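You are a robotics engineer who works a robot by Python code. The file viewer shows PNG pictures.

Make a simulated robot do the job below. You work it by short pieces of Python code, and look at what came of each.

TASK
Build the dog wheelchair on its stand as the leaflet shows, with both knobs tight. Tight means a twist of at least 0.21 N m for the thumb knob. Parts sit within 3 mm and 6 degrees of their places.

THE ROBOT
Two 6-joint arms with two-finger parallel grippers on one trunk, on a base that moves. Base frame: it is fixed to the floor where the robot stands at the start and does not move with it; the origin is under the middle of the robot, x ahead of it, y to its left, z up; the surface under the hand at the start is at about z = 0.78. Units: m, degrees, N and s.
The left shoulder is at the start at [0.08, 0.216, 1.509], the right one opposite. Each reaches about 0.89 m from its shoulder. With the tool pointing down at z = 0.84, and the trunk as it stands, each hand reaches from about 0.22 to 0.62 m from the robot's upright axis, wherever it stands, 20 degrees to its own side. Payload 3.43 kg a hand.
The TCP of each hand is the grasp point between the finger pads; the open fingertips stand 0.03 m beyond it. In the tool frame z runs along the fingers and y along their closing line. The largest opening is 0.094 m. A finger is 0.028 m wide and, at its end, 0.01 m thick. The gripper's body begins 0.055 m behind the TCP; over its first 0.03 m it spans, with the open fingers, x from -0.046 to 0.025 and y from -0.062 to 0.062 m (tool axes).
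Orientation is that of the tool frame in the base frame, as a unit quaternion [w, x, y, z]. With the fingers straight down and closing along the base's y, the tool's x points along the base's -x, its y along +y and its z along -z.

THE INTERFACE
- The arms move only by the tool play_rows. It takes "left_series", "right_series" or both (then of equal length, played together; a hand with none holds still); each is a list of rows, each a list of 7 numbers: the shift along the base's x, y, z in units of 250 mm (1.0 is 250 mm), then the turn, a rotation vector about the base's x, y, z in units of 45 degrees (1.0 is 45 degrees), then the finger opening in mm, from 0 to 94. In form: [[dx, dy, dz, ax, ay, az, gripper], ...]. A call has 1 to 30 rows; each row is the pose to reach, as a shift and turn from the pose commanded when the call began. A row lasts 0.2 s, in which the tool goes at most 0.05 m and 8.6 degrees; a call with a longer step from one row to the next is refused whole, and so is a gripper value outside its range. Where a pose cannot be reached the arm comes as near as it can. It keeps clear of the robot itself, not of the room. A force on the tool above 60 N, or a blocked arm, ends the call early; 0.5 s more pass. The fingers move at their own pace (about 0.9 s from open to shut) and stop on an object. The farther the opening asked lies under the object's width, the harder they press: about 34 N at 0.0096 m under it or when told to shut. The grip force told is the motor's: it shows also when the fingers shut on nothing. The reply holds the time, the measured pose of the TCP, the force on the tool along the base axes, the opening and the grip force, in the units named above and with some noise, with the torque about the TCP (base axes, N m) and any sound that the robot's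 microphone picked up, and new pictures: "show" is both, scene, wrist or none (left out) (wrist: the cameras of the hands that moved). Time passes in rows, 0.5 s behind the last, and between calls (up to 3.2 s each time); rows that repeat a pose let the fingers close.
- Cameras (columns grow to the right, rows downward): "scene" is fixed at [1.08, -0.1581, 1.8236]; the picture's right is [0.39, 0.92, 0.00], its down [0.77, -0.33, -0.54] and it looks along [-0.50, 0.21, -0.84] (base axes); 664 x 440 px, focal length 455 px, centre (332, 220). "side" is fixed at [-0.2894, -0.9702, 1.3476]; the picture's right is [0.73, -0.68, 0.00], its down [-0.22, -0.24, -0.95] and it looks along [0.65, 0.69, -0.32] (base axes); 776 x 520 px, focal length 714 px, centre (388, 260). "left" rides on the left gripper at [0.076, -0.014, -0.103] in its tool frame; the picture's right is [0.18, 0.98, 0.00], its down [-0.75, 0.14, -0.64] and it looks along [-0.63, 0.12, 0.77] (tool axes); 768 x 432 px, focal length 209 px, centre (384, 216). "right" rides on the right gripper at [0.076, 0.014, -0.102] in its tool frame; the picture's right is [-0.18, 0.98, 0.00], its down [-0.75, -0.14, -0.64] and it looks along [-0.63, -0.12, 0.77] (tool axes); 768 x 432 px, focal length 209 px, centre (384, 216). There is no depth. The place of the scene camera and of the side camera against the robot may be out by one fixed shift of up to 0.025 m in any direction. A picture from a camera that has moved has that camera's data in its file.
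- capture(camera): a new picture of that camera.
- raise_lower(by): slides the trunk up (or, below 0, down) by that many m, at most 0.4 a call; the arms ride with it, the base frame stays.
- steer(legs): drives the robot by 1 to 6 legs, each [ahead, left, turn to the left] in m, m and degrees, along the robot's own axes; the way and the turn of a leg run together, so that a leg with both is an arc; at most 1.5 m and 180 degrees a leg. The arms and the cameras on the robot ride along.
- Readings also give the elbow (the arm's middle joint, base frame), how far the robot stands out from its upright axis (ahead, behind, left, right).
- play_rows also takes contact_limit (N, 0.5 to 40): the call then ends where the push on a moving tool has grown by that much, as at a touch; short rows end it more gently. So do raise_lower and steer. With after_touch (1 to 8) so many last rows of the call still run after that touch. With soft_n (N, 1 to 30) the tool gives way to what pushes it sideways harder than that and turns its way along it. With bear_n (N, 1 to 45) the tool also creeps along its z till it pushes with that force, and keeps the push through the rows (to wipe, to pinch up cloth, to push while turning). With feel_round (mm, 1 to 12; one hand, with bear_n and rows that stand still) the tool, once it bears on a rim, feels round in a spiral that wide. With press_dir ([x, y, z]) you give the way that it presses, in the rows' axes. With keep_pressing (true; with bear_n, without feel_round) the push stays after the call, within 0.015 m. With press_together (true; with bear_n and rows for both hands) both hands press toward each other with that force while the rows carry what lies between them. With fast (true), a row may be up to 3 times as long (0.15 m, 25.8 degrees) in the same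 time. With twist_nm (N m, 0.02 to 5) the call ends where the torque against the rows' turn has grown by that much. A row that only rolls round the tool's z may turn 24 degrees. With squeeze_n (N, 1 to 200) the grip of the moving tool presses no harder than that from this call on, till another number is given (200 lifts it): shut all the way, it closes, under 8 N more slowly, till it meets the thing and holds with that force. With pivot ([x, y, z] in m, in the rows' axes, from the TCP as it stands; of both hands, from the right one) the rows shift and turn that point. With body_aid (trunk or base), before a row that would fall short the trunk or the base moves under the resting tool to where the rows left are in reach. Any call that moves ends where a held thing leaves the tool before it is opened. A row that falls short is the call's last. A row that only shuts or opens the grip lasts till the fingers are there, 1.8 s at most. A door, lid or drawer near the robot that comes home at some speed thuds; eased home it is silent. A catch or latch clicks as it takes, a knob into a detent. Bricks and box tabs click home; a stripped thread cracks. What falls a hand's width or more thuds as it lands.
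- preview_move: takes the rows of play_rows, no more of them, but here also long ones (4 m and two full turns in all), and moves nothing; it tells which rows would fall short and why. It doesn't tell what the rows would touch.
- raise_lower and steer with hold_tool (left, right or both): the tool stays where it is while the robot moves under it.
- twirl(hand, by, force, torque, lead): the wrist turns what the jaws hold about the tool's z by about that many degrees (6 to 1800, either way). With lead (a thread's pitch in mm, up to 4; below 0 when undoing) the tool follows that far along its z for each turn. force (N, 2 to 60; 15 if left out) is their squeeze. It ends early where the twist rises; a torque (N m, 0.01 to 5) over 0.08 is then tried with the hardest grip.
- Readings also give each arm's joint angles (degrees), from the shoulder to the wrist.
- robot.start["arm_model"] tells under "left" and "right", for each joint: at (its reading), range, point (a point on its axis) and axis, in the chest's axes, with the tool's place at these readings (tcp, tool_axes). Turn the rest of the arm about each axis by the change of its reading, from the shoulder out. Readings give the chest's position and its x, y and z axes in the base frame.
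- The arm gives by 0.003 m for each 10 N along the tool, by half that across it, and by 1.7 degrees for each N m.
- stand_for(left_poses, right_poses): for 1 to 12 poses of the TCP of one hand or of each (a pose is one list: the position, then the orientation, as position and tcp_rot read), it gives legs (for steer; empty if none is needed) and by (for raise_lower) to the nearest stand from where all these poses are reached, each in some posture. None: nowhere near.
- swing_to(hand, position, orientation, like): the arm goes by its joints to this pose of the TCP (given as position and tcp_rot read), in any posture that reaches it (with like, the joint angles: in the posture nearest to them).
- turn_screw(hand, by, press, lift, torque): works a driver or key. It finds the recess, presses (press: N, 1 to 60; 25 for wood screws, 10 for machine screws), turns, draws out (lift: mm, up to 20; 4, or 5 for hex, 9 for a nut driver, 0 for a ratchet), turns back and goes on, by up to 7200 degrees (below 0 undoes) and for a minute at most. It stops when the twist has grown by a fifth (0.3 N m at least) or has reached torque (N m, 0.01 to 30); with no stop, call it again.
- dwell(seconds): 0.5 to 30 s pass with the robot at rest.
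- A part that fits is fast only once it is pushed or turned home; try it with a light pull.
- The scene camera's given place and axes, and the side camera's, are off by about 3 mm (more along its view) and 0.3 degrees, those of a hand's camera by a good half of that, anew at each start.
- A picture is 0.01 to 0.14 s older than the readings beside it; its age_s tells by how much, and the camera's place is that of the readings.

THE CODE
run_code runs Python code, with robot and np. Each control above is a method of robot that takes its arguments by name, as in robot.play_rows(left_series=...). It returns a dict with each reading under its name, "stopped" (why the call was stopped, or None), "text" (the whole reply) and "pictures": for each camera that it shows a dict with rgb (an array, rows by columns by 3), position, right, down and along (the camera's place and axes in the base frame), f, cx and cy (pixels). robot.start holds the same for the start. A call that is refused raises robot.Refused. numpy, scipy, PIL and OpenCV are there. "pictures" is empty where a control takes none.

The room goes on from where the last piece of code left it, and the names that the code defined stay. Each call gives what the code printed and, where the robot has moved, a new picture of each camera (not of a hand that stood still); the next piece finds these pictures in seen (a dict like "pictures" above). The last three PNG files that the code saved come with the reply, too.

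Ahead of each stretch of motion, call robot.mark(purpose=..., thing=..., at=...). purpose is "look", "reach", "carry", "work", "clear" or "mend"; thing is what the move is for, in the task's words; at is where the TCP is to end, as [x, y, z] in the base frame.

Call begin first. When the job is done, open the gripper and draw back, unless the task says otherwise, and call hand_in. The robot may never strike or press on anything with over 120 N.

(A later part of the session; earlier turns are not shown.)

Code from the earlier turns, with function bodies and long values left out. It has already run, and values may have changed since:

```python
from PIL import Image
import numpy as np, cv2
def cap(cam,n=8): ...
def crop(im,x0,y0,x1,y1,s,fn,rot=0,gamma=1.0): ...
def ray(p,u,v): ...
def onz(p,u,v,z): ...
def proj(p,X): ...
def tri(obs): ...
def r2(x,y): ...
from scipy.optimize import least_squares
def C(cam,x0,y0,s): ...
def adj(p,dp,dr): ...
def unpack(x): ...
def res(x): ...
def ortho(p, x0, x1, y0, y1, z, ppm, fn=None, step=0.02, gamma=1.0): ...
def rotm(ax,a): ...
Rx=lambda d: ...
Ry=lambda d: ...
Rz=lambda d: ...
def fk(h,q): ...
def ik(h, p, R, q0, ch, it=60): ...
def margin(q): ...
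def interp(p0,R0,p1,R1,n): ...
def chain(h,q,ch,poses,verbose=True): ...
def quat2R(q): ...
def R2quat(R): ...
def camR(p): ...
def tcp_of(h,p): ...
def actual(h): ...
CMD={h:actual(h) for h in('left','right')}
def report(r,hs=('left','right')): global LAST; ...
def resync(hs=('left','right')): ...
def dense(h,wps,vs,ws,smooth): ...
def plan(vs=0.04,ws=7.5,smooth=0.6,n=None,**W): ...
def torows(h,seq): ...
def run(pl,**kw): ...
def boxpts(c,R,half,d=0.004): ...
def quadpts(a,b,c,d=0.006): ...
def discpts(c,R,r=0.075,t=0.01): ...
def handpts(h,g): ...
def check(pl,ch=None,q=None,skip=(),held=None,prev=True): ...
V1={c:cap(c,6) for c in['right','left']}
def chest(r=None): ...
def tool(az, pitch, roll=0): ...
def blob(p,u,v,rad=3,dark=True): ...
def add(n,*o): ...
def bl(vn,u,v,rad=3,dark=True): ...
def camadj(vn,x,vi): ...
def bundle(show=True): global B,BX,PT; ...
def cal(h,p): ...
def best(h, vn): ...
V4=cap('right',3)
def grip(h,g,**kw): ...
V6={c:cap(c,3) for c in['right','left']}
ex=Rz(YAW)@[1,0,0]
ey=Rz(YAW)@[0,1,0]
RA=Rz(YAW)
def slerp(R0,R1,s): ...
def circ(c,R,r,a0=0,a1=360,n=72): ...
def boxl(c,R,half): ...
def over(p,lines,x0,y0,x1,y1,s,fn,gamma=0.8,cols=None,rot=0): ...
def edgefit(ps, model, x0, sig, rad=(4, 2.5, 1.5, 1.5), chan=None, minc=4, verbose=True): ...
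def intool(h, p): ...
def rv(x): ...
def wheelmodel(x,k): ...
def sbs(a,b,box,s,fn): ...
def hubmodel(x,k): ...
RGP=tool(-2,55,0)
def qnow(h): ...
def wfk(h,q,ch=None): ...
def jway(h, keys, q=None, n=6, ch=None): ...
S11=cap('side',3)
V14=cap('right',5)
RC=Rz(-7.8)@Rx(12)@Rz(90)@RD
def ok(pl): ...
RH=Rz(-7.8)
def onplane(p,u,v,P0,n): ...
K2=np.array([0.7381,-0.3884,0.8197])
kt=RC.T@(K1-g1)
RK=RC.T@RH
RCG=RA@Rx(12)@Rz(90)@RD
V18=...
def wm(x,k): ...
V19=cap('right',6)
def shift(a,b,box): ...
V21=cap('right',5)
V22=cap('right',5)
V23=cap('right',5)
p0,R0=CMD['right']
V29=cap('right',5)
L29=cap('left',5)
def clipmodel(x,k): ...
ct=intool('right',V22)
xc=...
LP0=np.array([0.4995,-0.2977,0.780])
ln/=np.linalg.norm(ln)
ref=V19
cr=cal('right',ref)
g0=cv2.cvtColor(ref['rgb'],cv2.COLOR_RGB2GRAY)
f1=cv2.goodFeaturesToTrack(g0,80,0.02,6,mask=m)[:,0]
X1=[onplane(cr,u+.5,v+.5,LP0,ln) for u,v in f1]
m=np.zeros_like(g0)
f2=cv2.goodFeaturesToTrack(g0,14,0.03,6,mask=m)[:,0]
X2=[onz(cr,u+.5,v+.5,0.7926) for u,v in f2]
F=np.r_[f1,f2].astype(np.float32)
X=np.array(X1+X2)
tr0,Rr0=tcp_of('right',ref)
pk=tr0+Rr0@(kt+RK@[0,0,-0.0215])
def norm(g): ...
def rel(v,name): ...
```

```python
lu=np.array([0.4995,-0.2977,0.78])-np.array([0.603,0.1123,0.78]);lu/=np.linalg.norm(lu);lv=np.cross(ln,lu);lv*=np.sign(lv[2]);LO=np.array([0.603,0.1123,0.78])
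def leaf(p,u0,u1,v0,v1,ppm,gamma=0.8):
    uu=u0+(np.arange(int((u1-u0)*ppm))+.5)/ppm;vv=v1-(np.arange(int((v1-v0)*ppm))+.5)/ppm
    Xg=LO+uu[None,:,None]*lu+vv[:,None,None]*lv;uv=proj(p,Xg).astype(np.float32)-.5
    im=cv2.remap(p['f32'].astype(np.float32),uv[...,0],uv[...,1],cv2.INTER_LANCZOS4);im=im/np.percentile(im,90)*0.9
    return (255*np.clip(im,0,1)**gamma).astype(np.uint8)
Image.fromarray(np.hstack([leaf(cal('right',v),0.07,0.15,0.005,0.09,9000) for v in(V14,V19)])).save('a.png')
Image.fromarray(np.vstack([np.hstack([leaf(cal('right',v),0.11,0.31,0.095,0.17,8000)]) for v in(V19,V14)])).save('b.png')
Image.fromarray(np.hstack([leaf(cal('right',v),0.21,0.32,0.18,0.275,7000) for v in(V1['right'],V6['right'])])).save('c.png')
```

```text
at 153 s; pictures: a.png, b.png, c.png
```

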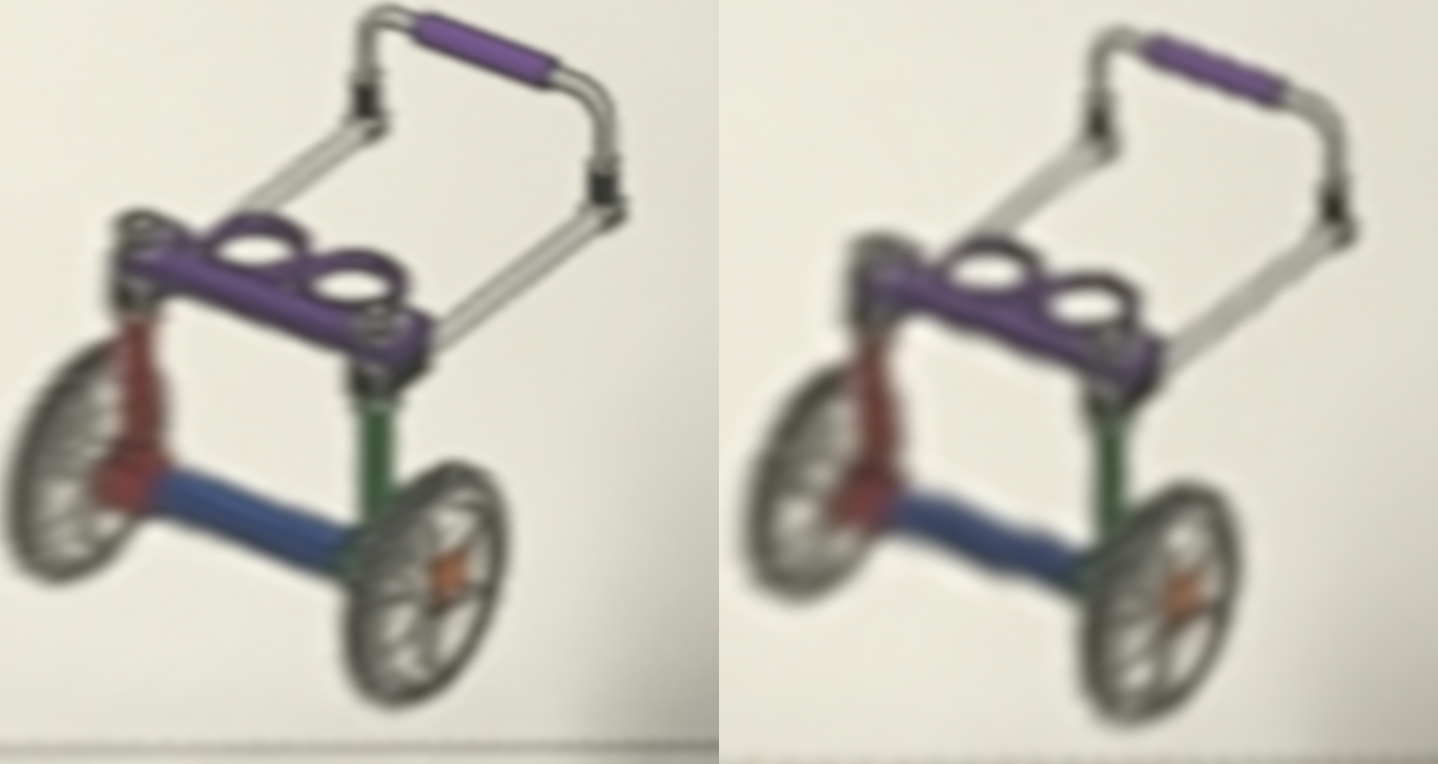

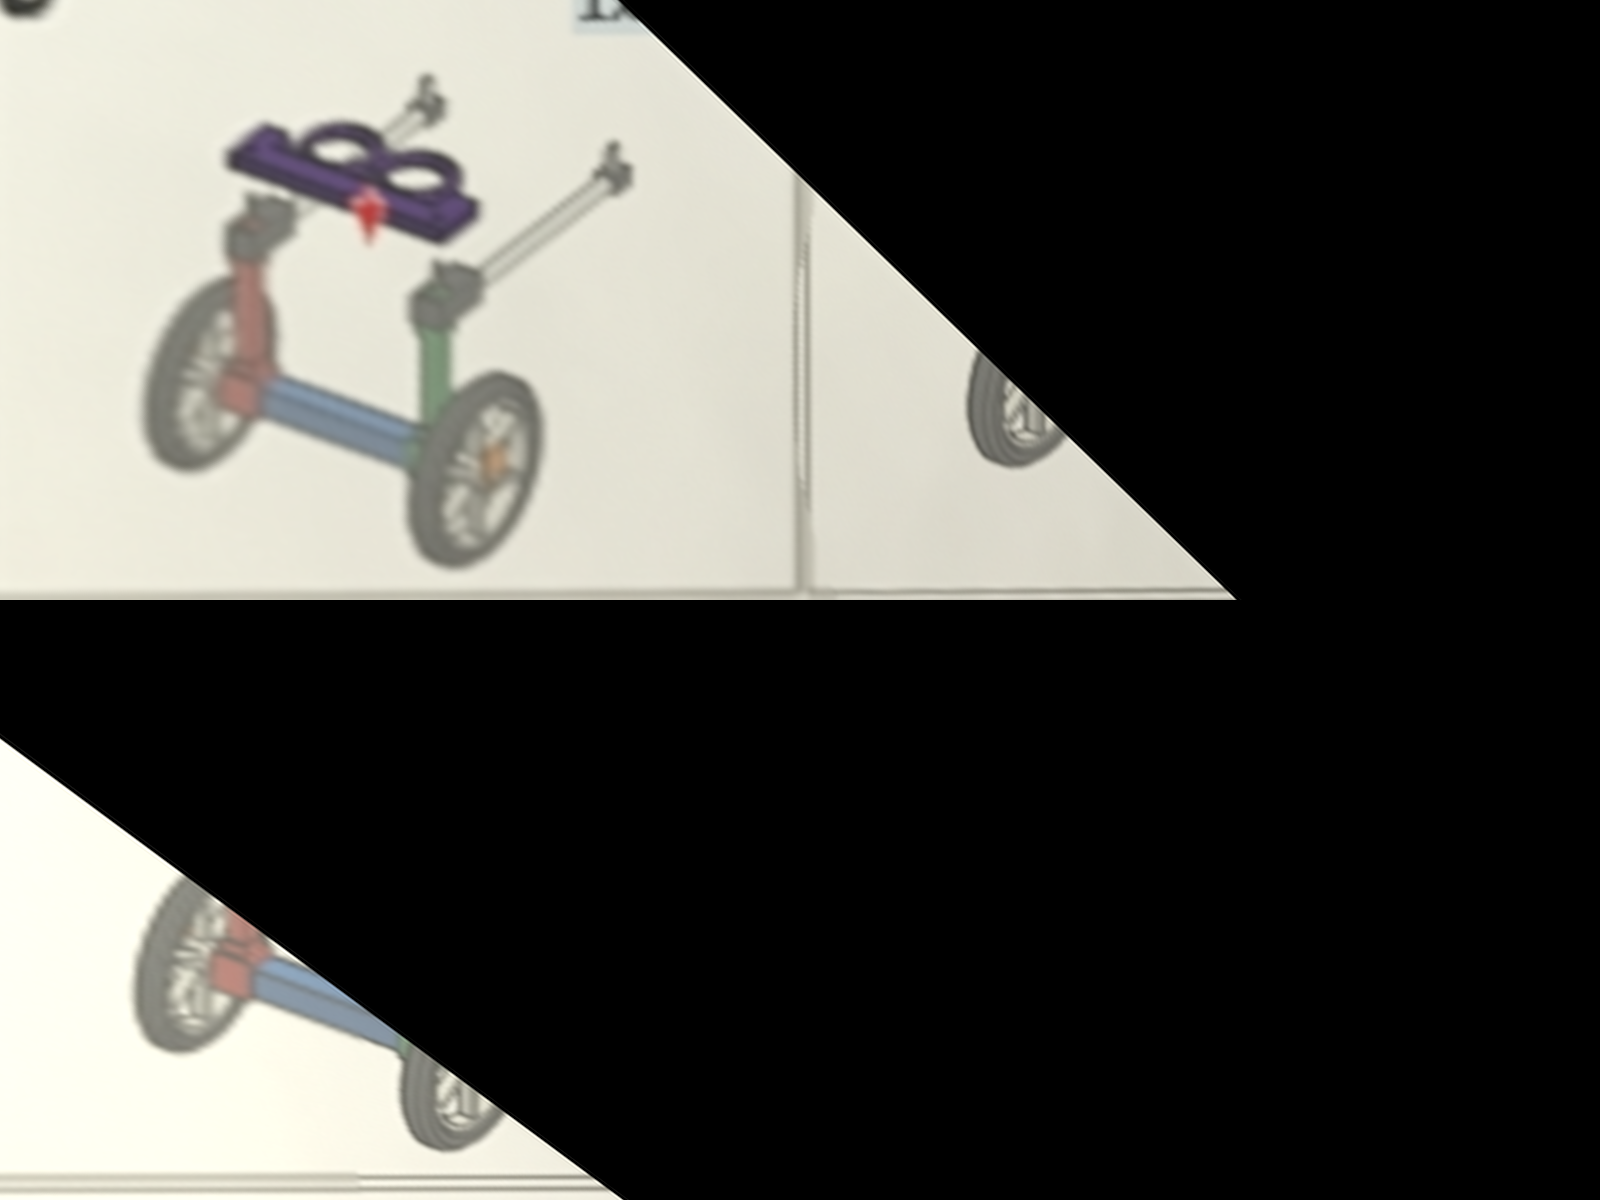

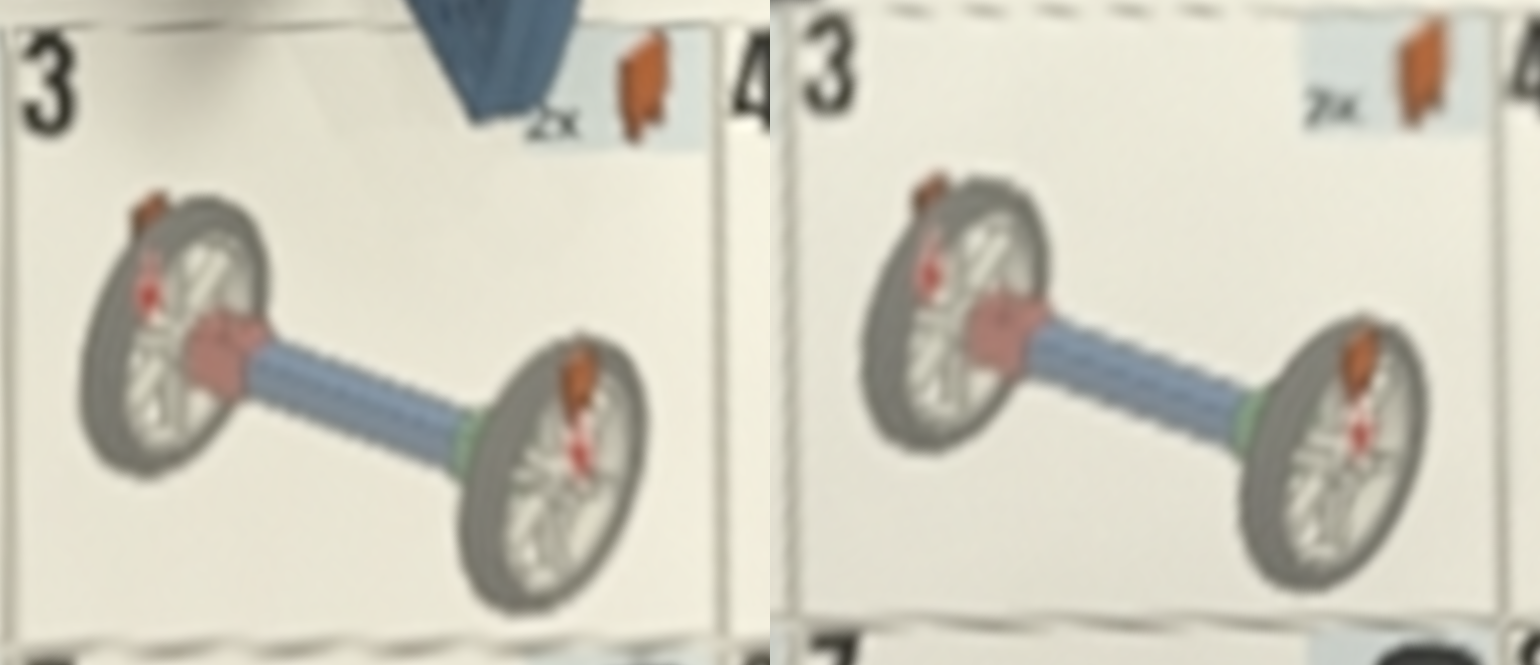

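```python
p0,R0=CMD['right'];p1=p0+0.001*ex-0.0003*ey-[0,0,0.0055]
r=run({'right':[(p0*0.5+p1*0.5,R0,0),(p1,R0,0),(p1,R0,0),(p1,R0,27),(p1,R0,27),(p1+[0,0,0.0035],R0,27),(p1+[0,0,0.007],R0,27),(p1+[0,0,0.007],R0,27),(p1+[0,0,0.007],R0,0)]})
V30=cap('right',5);L30=cap('left',5)
rel(V30,30)
sbs(V23,V30,(355,155,415,220),12,'a.png')
crop(L30,60,60,220,180,7,'b.png',gamma=0.6)
```

```text
stopped: None | t 155.8 | base [0.1004, -0.1546, 0.1] chest z 1.3789
 right: at [ 0.4555 -0.0417  0.9047] cmd-act mm [-0.5  0.7  0. ] deg [-0.4 -0.  -0.2] F [-2.3, 0.2, 1.0] T [0.04, 0.04, 0.05] w 0.0227 gf 34.5 q [ -46    8    0  103    8 -102  -38]
  > right joints allow a turn about the tool's z of: [210.0, -130.0]
  > heard: snap
30 tab bottom moved (axle axes, mm) [-0.26  0.65  7.19] deg [0.2  0.25 0.12] res 0.07
at 156 s; pictures: scene, side, a.png, b.png
```

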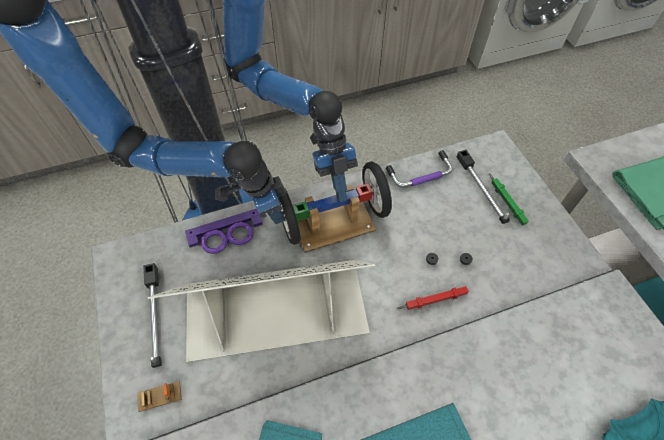

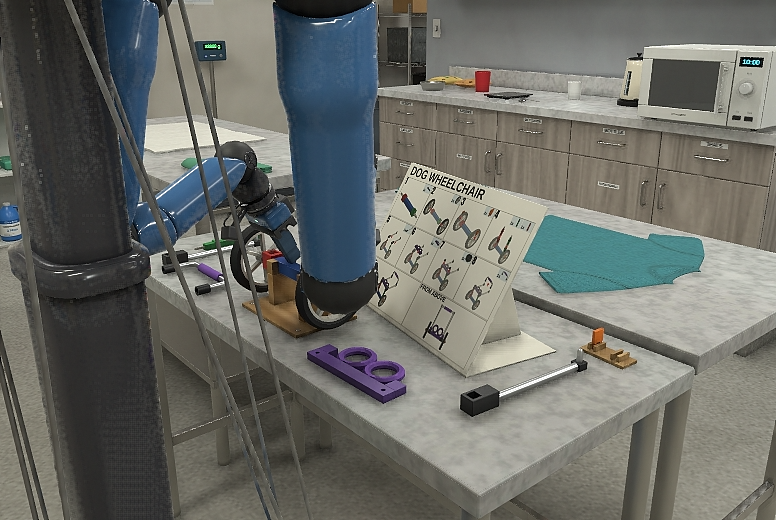

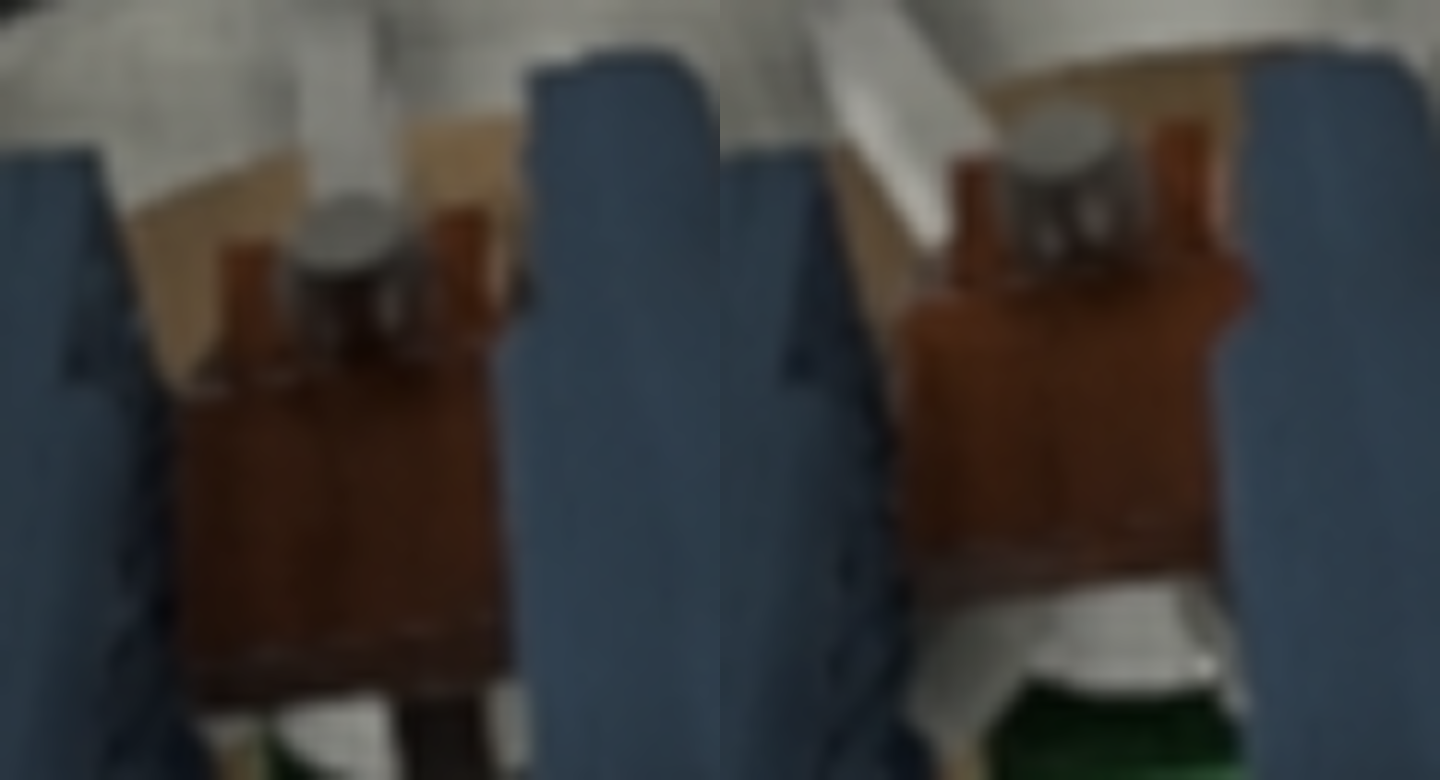

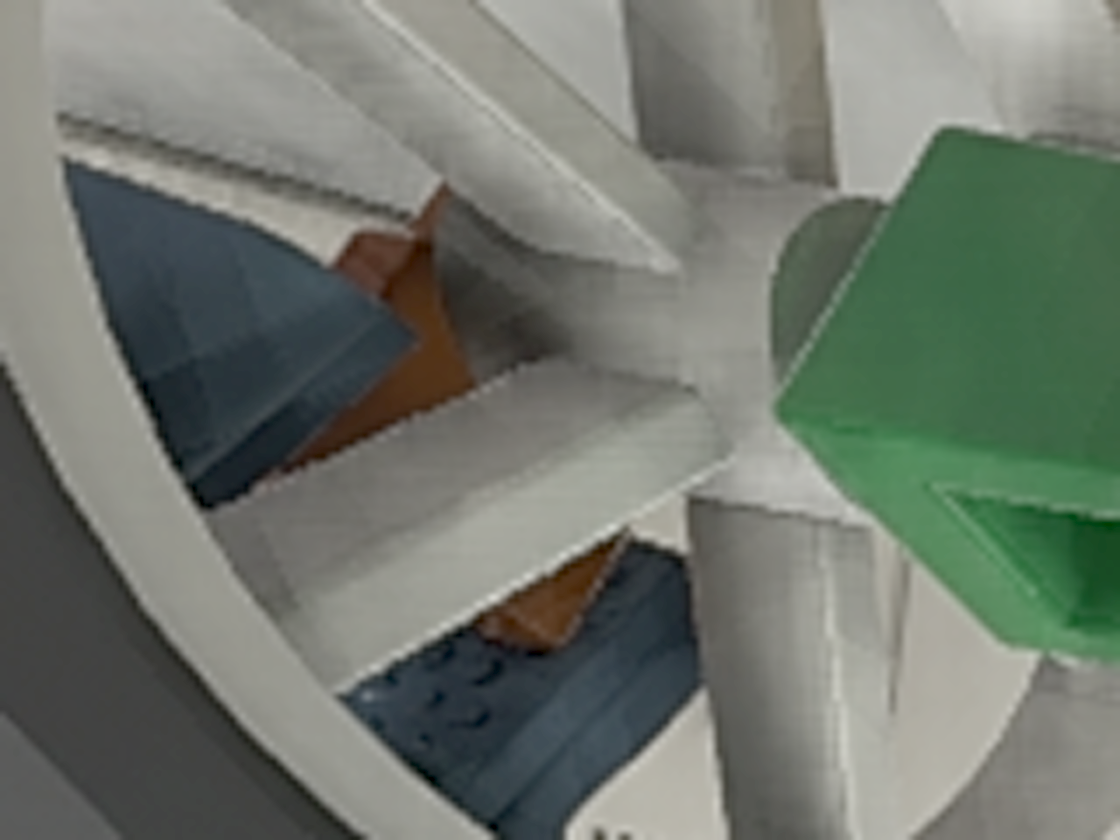

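```python
p0,R0=CMD['right']
r=run({'right':[(p0+[0,0,0.0025*s],R0,0) for s in(0.5,1,1,1,1)]})
V31=cap('right',5);rel(V31,31)
sbs(V30,V31,(355,155,415,220),10,'a.png')
```

```text
stopped: None | t 156.9 | base [0.1004, -0.1546, 0.1] chest z 1.3788
 right: at [ 0.4555 -0.0406  0.905 ] cmd-act mm [-0.5 -0.5  2.2] deg [-0.3 -0.1 -0.4] F [-2.9, -0.7, -4.6] T [-0.01, -0.03, 0.12] w 0.0227 gf 33.7 q [ -46    8    0  103    8 -102  -39]
  > right joints allow a turn about the tool's z of: [210.0, -130.0]
31 tab bottom moved (axle axes, mm) [0.32 0.61 7.3 ] deg [0.12 0.28 0.21] res 0.08
at 157 s; pictures: scene, side, a.png
```

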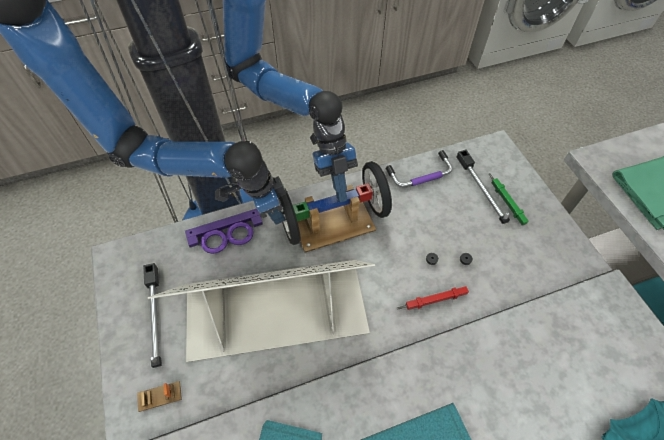

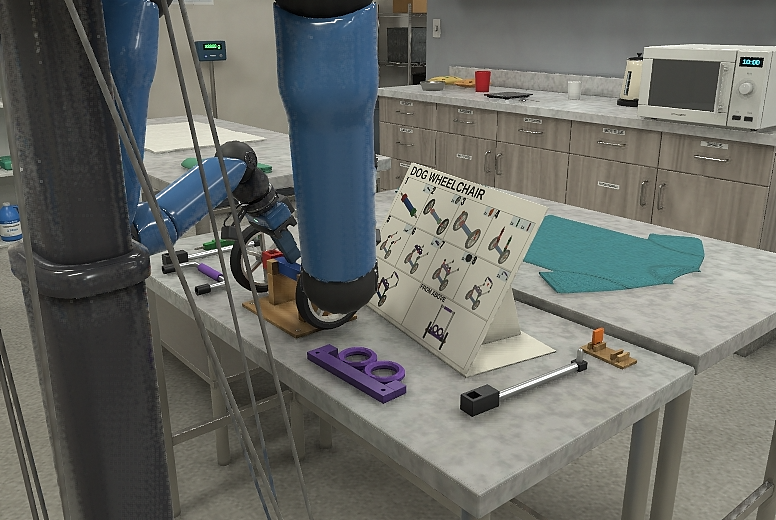

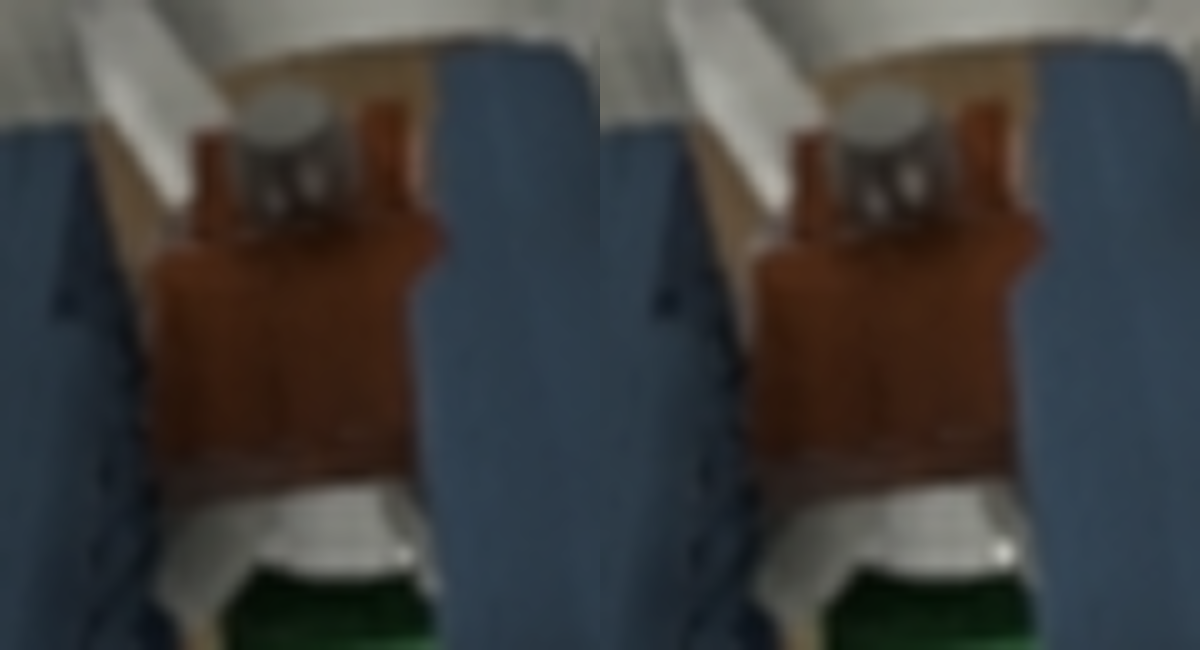

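```python
def clipmodel2(x,k):
    R=RK@rv(x[3:6]);c=kt+x[:3];H=0.0215;W=0.0118;T=0.0025
    def seg(a,b,n=14): return (np.linspace(a,b,n)@R.T+c,0)
    return [seg([-W*.4,T,0],[W*.8,T,0]),seg([W*.9,-T,-H],[W*.75,-T,-H],4),seg([0.0085,-0.002,-0.025],[0.0085,-0.002,-0.034],8),seg([0.008,-0.002,-0.036],[0.0055,-0.002,-0.036],5),seg([-0.008,-0.002,-0.036],[-0.0055,-0.002,-0.036],5)]
for n in(19,23,25,28,31):
    v=globals()[f'V{n}'];ct=intool('right',v);z0=0.0075 if n==31 else 0
    d0=RK@[0,0,-z0]
    x=edgefit([ct],clipmodel2,[*d0,0,0,0],[.002,.001,.002,.05,.02,.02],chan=lambda f:f[...,0]-f[...,2]*1.2,minc=1,verbose=False)
    print(n,'top in clip axes',np.round(RK.T@x[:3]*1000,2),'deg',np.round(np.degrees(x[3:]),1),'tab bottom',np.round(RK.T@(x[:3]+RK@rv(x[3:])@[0,0,-0.0215])*1000+[0,0,21.5],2))
over(ct,[l for l,_ in clipmodel2(x,0)],355,155,415,220,14,'a.png',gamma=0.6)
print(r['text'])
```

```text
19 top in clip axes [0.15 0.44 0.12] deg [ 0.1 -0.1 -0.5] tab bottom [0.18 0.48 0.12]
23 top in clip axes [-3.12  0.56  1.02] deg [-2.   0.2 -0.2] tab bottom [-3.21 -0.18  1.03]
25 top in clip axes [-2.8   1.62  0.08] deg [ 0.7 -0.1 -0.1] tab bottom [-2.75  1.9   0.08]
28 top in clip axes [-3.11  0.34  1.26] deg [-1.9  0.3 -0.3] tab bottom [-3.24 -0.38  1.28]
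31 top in clip axes [-0.27 -0.31 -6.62] deg [-0.3  0.2 -0. ] tab bottom [-0.33 -0.43 -6.62]
clock: 156.9
left_position: [0.462, 0.1285, 0.9101]
left_tcp_rot: [0.249, 0.026, 0.968, -0.003]
left_ft_force: [-1.3, 0.4, 25.9]
left_mean force: [-0.91, 0.53, 25.55]
left_still pressing with: 26
left_wrist_torque: [0.02, -0.01, 0.03]
left_grip_width: 0.0
left_grasp_force: 26.3
left_joint angles: [21.3, -24.2, 0.0, 130.9, 11.4, -80.2, -23.7]
left_elbow: [0.0742, 0.0218, 1.034]
right_position: [0.4555, -0.0408, 0.9067]
right_tcp_rot: [0.077, -0.684, 0.722, 0.073]
right_ft_force: [-2.9, -0.7, -4.6]
right_mean force: [-2.53, -0.06, -4.36]
right_wrist_torque: [-0.01, -0.03, 0.12]
right_grip_width: 0.0227
right_grasp_force: 33.7
right_joint angles: [-46.0, 8.2, 0.0, 102.9, 8.2, -101.8, -38.6]
right_elbow: [0.2409, -0.3082, 1.0258]
right joints allow a turn about the tool's z of: [210.0, -130.0]
trunk travel left (down, up): [-0.71, 0.13]
robot x, y, heading: [0.1004, -0.1546, 0.1]
stands out: [0.409, 0.396, 0.361, 0.361]
chest position: [0.0965, -0.1544, 1.3788]
chest axes: [[1.0, 0.0004, 0.0019], [-0.0004, 1.0, 0.0012], [-0.0019, -0.0012, 1.0]]
at 157 s; pictures: a.png
```

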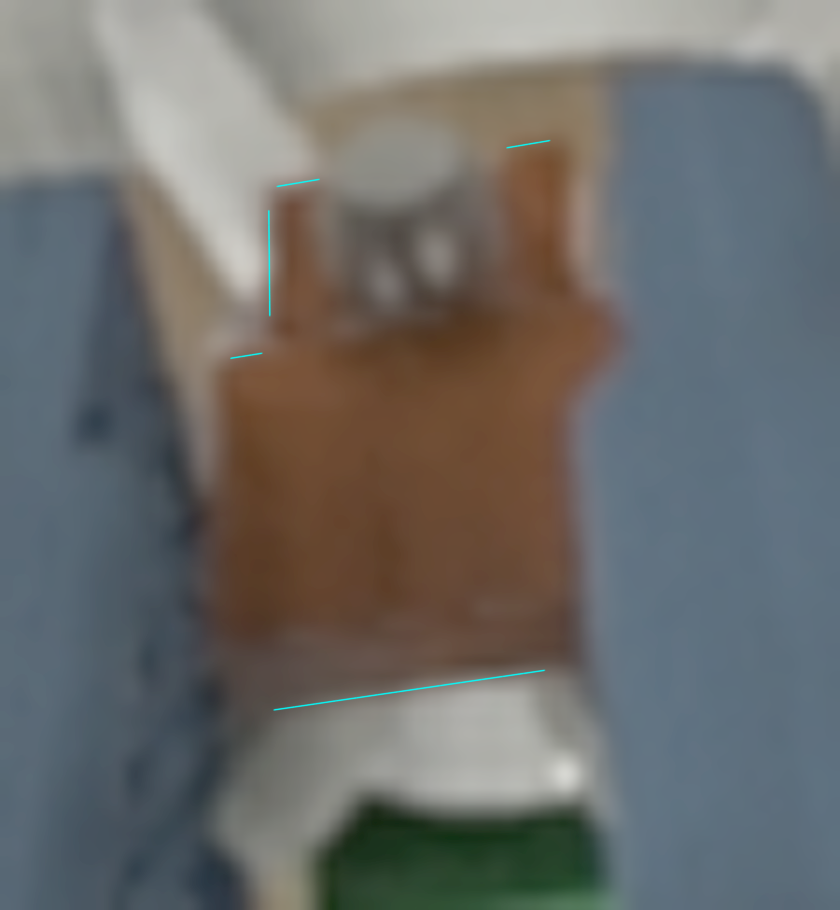

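```python
p0,R0=CMD['right'];p1=p0-[0,0,0.0022]
robot.mark(purpose='clear',thing='clip',at=(p1+[0,-0.04,0.02]).tolist())
r=run({'right':[(p1,R0,0),(p1,R0,38)]})
resync(('left',));pL,RL=CMD['left']
g2=K2-[0,0,0.0125]-RC@[-0.009,0,0.030];pre2=g2+[0,-0.004,0.035];print(g2)
pl=plan(right=[(p1-0.02*ey+[0,0,0.018],R0,38,0.4),((0.44,-0.22,0.915),Ry(-5)@RCG),((0.50,-0.42,0.895),Ry(-8)@RCG),((0.66,-0.445,0.885),RC),(pre2,RC,38,0.6)],
        left=[(pL+[0,0,0.06],RL,0,0.4),((0.50,0.20,1.005),tool(-3,56,0),15),((0.54,0.32,1.01),RGP,36)],vs=0.045)
q=check(pl)
if ok(pl):
    robot.mark(purpose='reach',thing='clip',at=pre2.tolist())
    r=run(pl)
    V32=cap('right',5);S32=cap('side',5);C32=cap('scene',5)
    c32=cal('right',V32)
    over(c32,boxl(K2-[0,0,0.011],RH,[0.0117,0.0025,0.011]),330,130,440,240,9,'a.png')
    crop(S32,300,245,380,335,12,'b.png')
```

```text
stopped: None | t 157.8 | base [0.1005, -0.1545, 0.1] chest z 1.3789
 right: at [ 0.4562 -0.0418  0.9038] cmd-act mm [-1.2  0.7  1.2] deg [-0.1  0.1 -0.2] F [0.2, 0.3, 0.6] T [-0.04, 0.0, 0.0] w 0.038 gf 0.1 q [ -46    8    0  103    8 -102  -38]
  > right joints allow a turn about the tool's z of: [210.0, -130.0]
[ 0.7361 -0.4033  0.8347]
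right 19 rows; margin 9 (row 11, joint 4) err 0.0000 end q [  8  36  54  12 -90 -90] near(mm,row): {('hand', 'axle'): (17, 0), ('hand', 'wheelR'): (6, 0), ('hand', 'railR'): (33, 16), ('hand', 'clips'): (23, 18)}
left 19 rows; margin 8 (row 8, joint 2) err 0.0000 end q [  47    7  119   26 -100  -39] near(mm,row): {('hand', 'axle'): (2, 0), ('hand', 'wheelL'): (35, 10)}
every row is in reach
every row is in reach
stopped: None | t 162.7 | base [0.1004, -0.1545, 0.1] chest z 1.3784
 right: at [ 0.7367 -0.4077  0.8705] cmd-act mm [-0.6  0.4 -0.9] deg [-0.2 -0.  -0.1] F [-0.8, 0.4, 0.7] T [0.01, -0.01, 0.0] w 0.038 gf 0.0 q [  8  36   0  55  12 -90 -90]
 left: at [0.5415 0.3196 0.9983] cmd-act mm [-1.5  0.4 11.7] deg [ 0.4 -1.1  0.5] F [0.8, 0.7, 1.0] T [0.0, -0.01, -0.02] w 0.0362 gf 0.1 q [ 47   6   0 117  26 -99 -40]
  > left joints allow a turn about the tool's z of: [130.0, -210.0]
  > right joints allow a turn about the tool's z of: [260.0, -80.0]
at 163 s; pictures: scene, right, left, side, a.png, b.png
```

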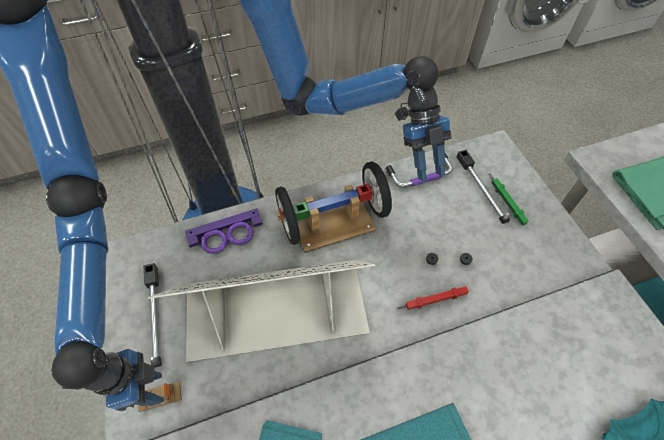

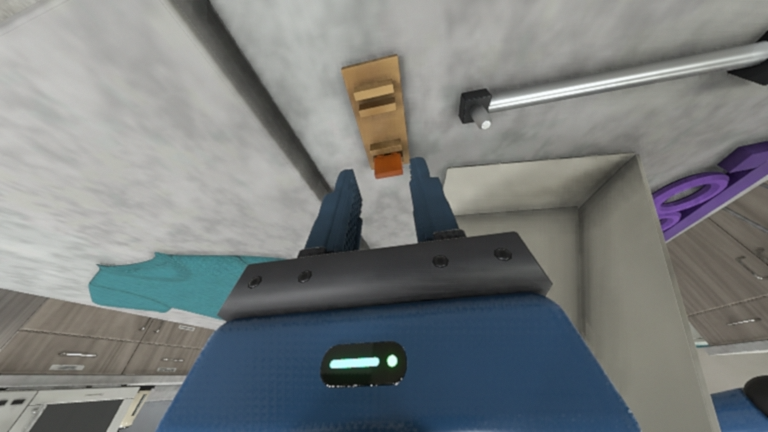

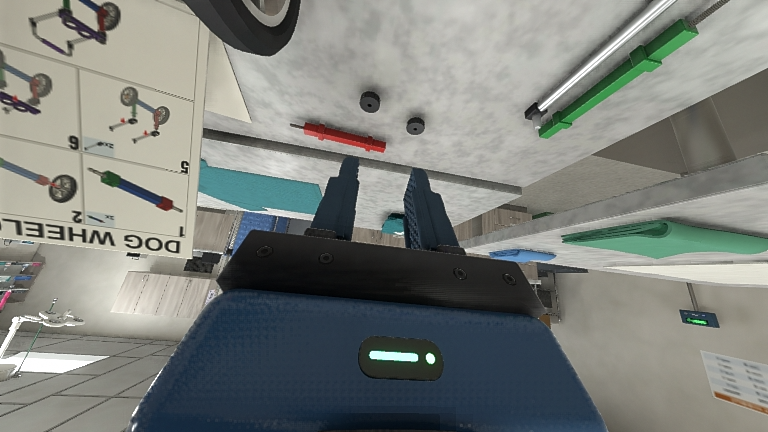

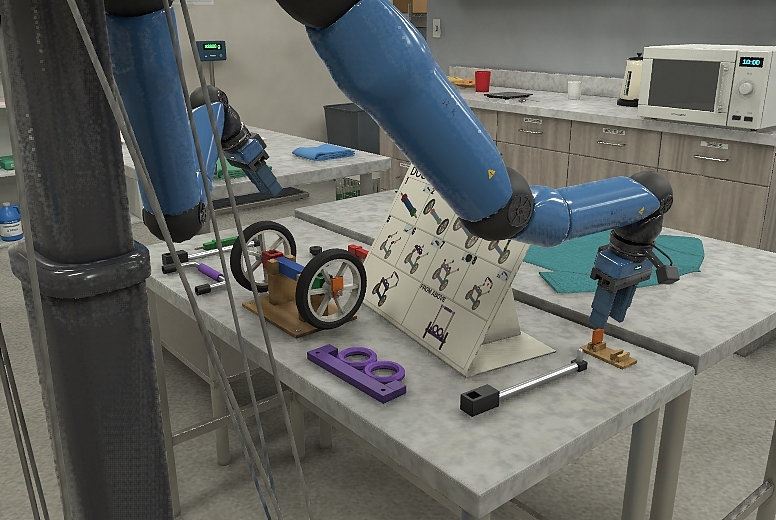

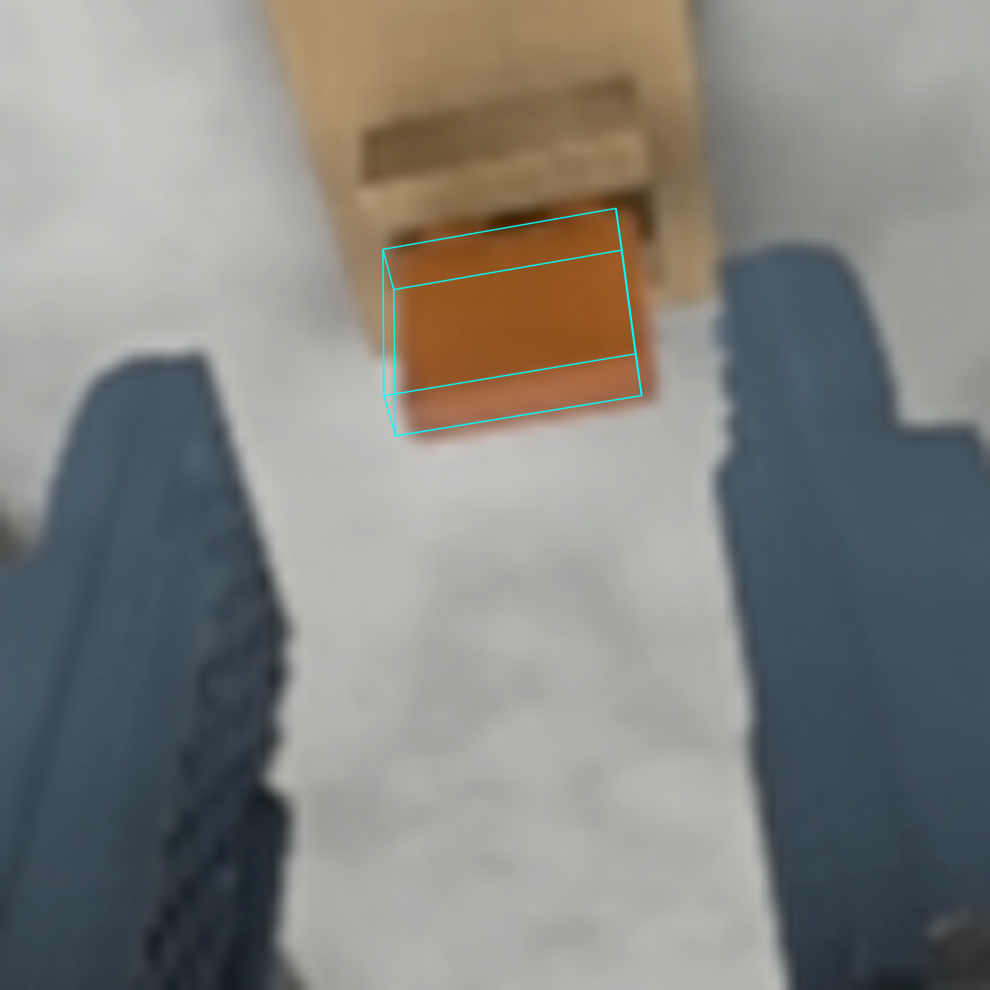

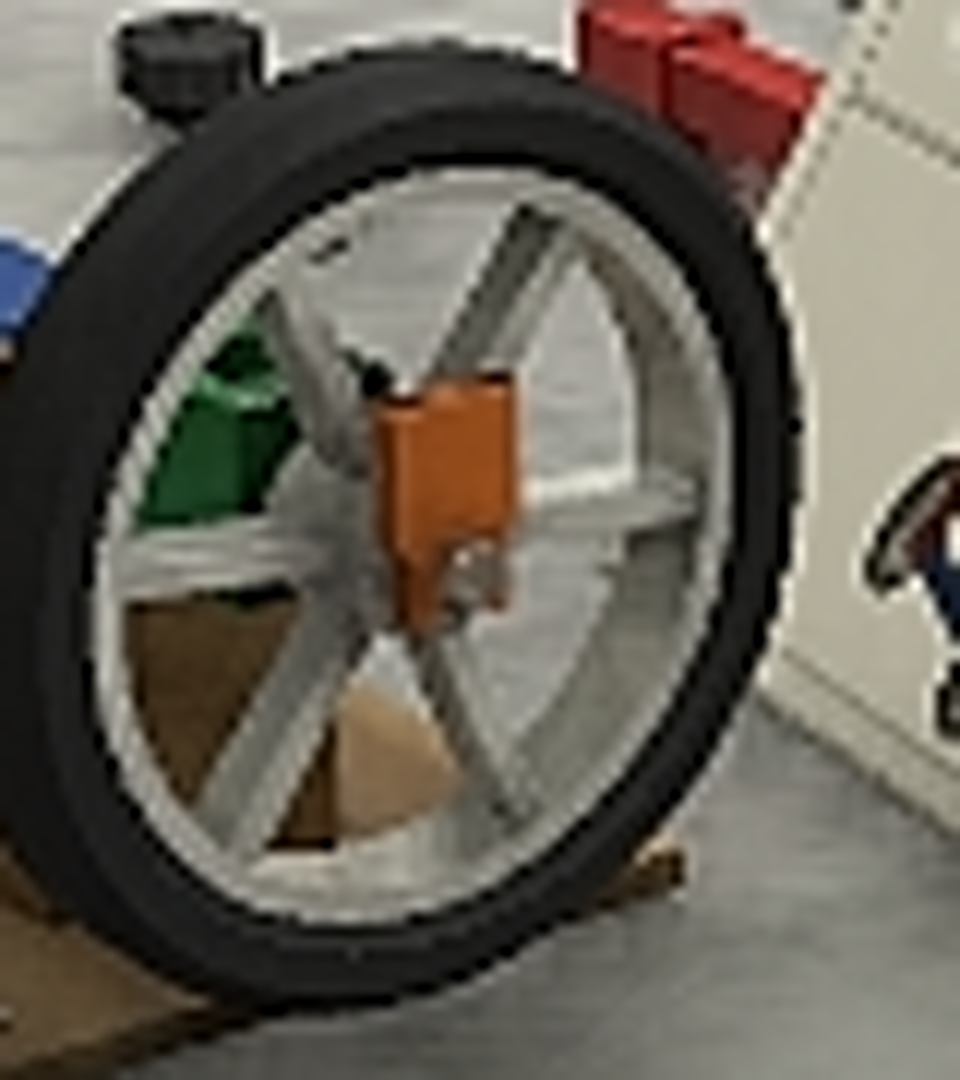

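```python
resync(('left',))
g2c=g2+[-0.0017,0.0009,-0.0005]
robot.mark(purpose='reach',thing='clip',at=g2c.tolist())
r=run(plan(right=[(g2c+[0,0,0.02],RC,37),(g2c,RC,36)],vs=0.012,smooth=0.4),contact_limit=6)
V33=cap('right',4)
if not r['stopped']: r=grip('right',0)
V34=cap('right',4)
kt2=RC.T@(K2-g2)
ct=intool('right',V33)
over(ct,boxl(kt2+RK@[0,0,-0.011],RK,[0.0117,0.0025,0.011]),345,145,425,225,10,'a.png')
over(intool('right',V34),boxl(kt2+RK@[0,0,-0.011],RK,[0.0117,0.0025,0.011]),345,145,425,225,10,'b.png')
```

```text
stopped: None | t 164.6 | base [0.1004, -0.1545, 0.1] chest z 1.3784
 right: at [ 0.7346 -0.403   0.8335] cmd-act mm [-0.2  0.6  0.6] deg [-0.4 -0.3 -0.1] F [0.4, 0.2, -0.3] T [-0.02, 0.01, -0.04] w 0.0357 gf 0.0 q [  8  37   0  46  12 -83 -92]
  > right joints allow a turn about the tool's z of: [260.0, -80.0]
stopped: None | t 165.2 | base [0.1004, -0.1545, 0.1] chest z 1.3784
 right: at [ 0.7351 -0.4029  0.8338] cmd-act mm [-0.8  0.5  0.4] deg [-0.1  0.2 -0.1] F [-0.2, -0.1, -0.1] T [0.03, 0.02, 0.02] w 0.023 gf 33.6 q [  8  36   0  47  12 -84 -91]
  > right joints allow a turn about the tool's z of: [260.0, -80.0]
at 165 s; pictures: scene, right, side, a.png, b.png
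```

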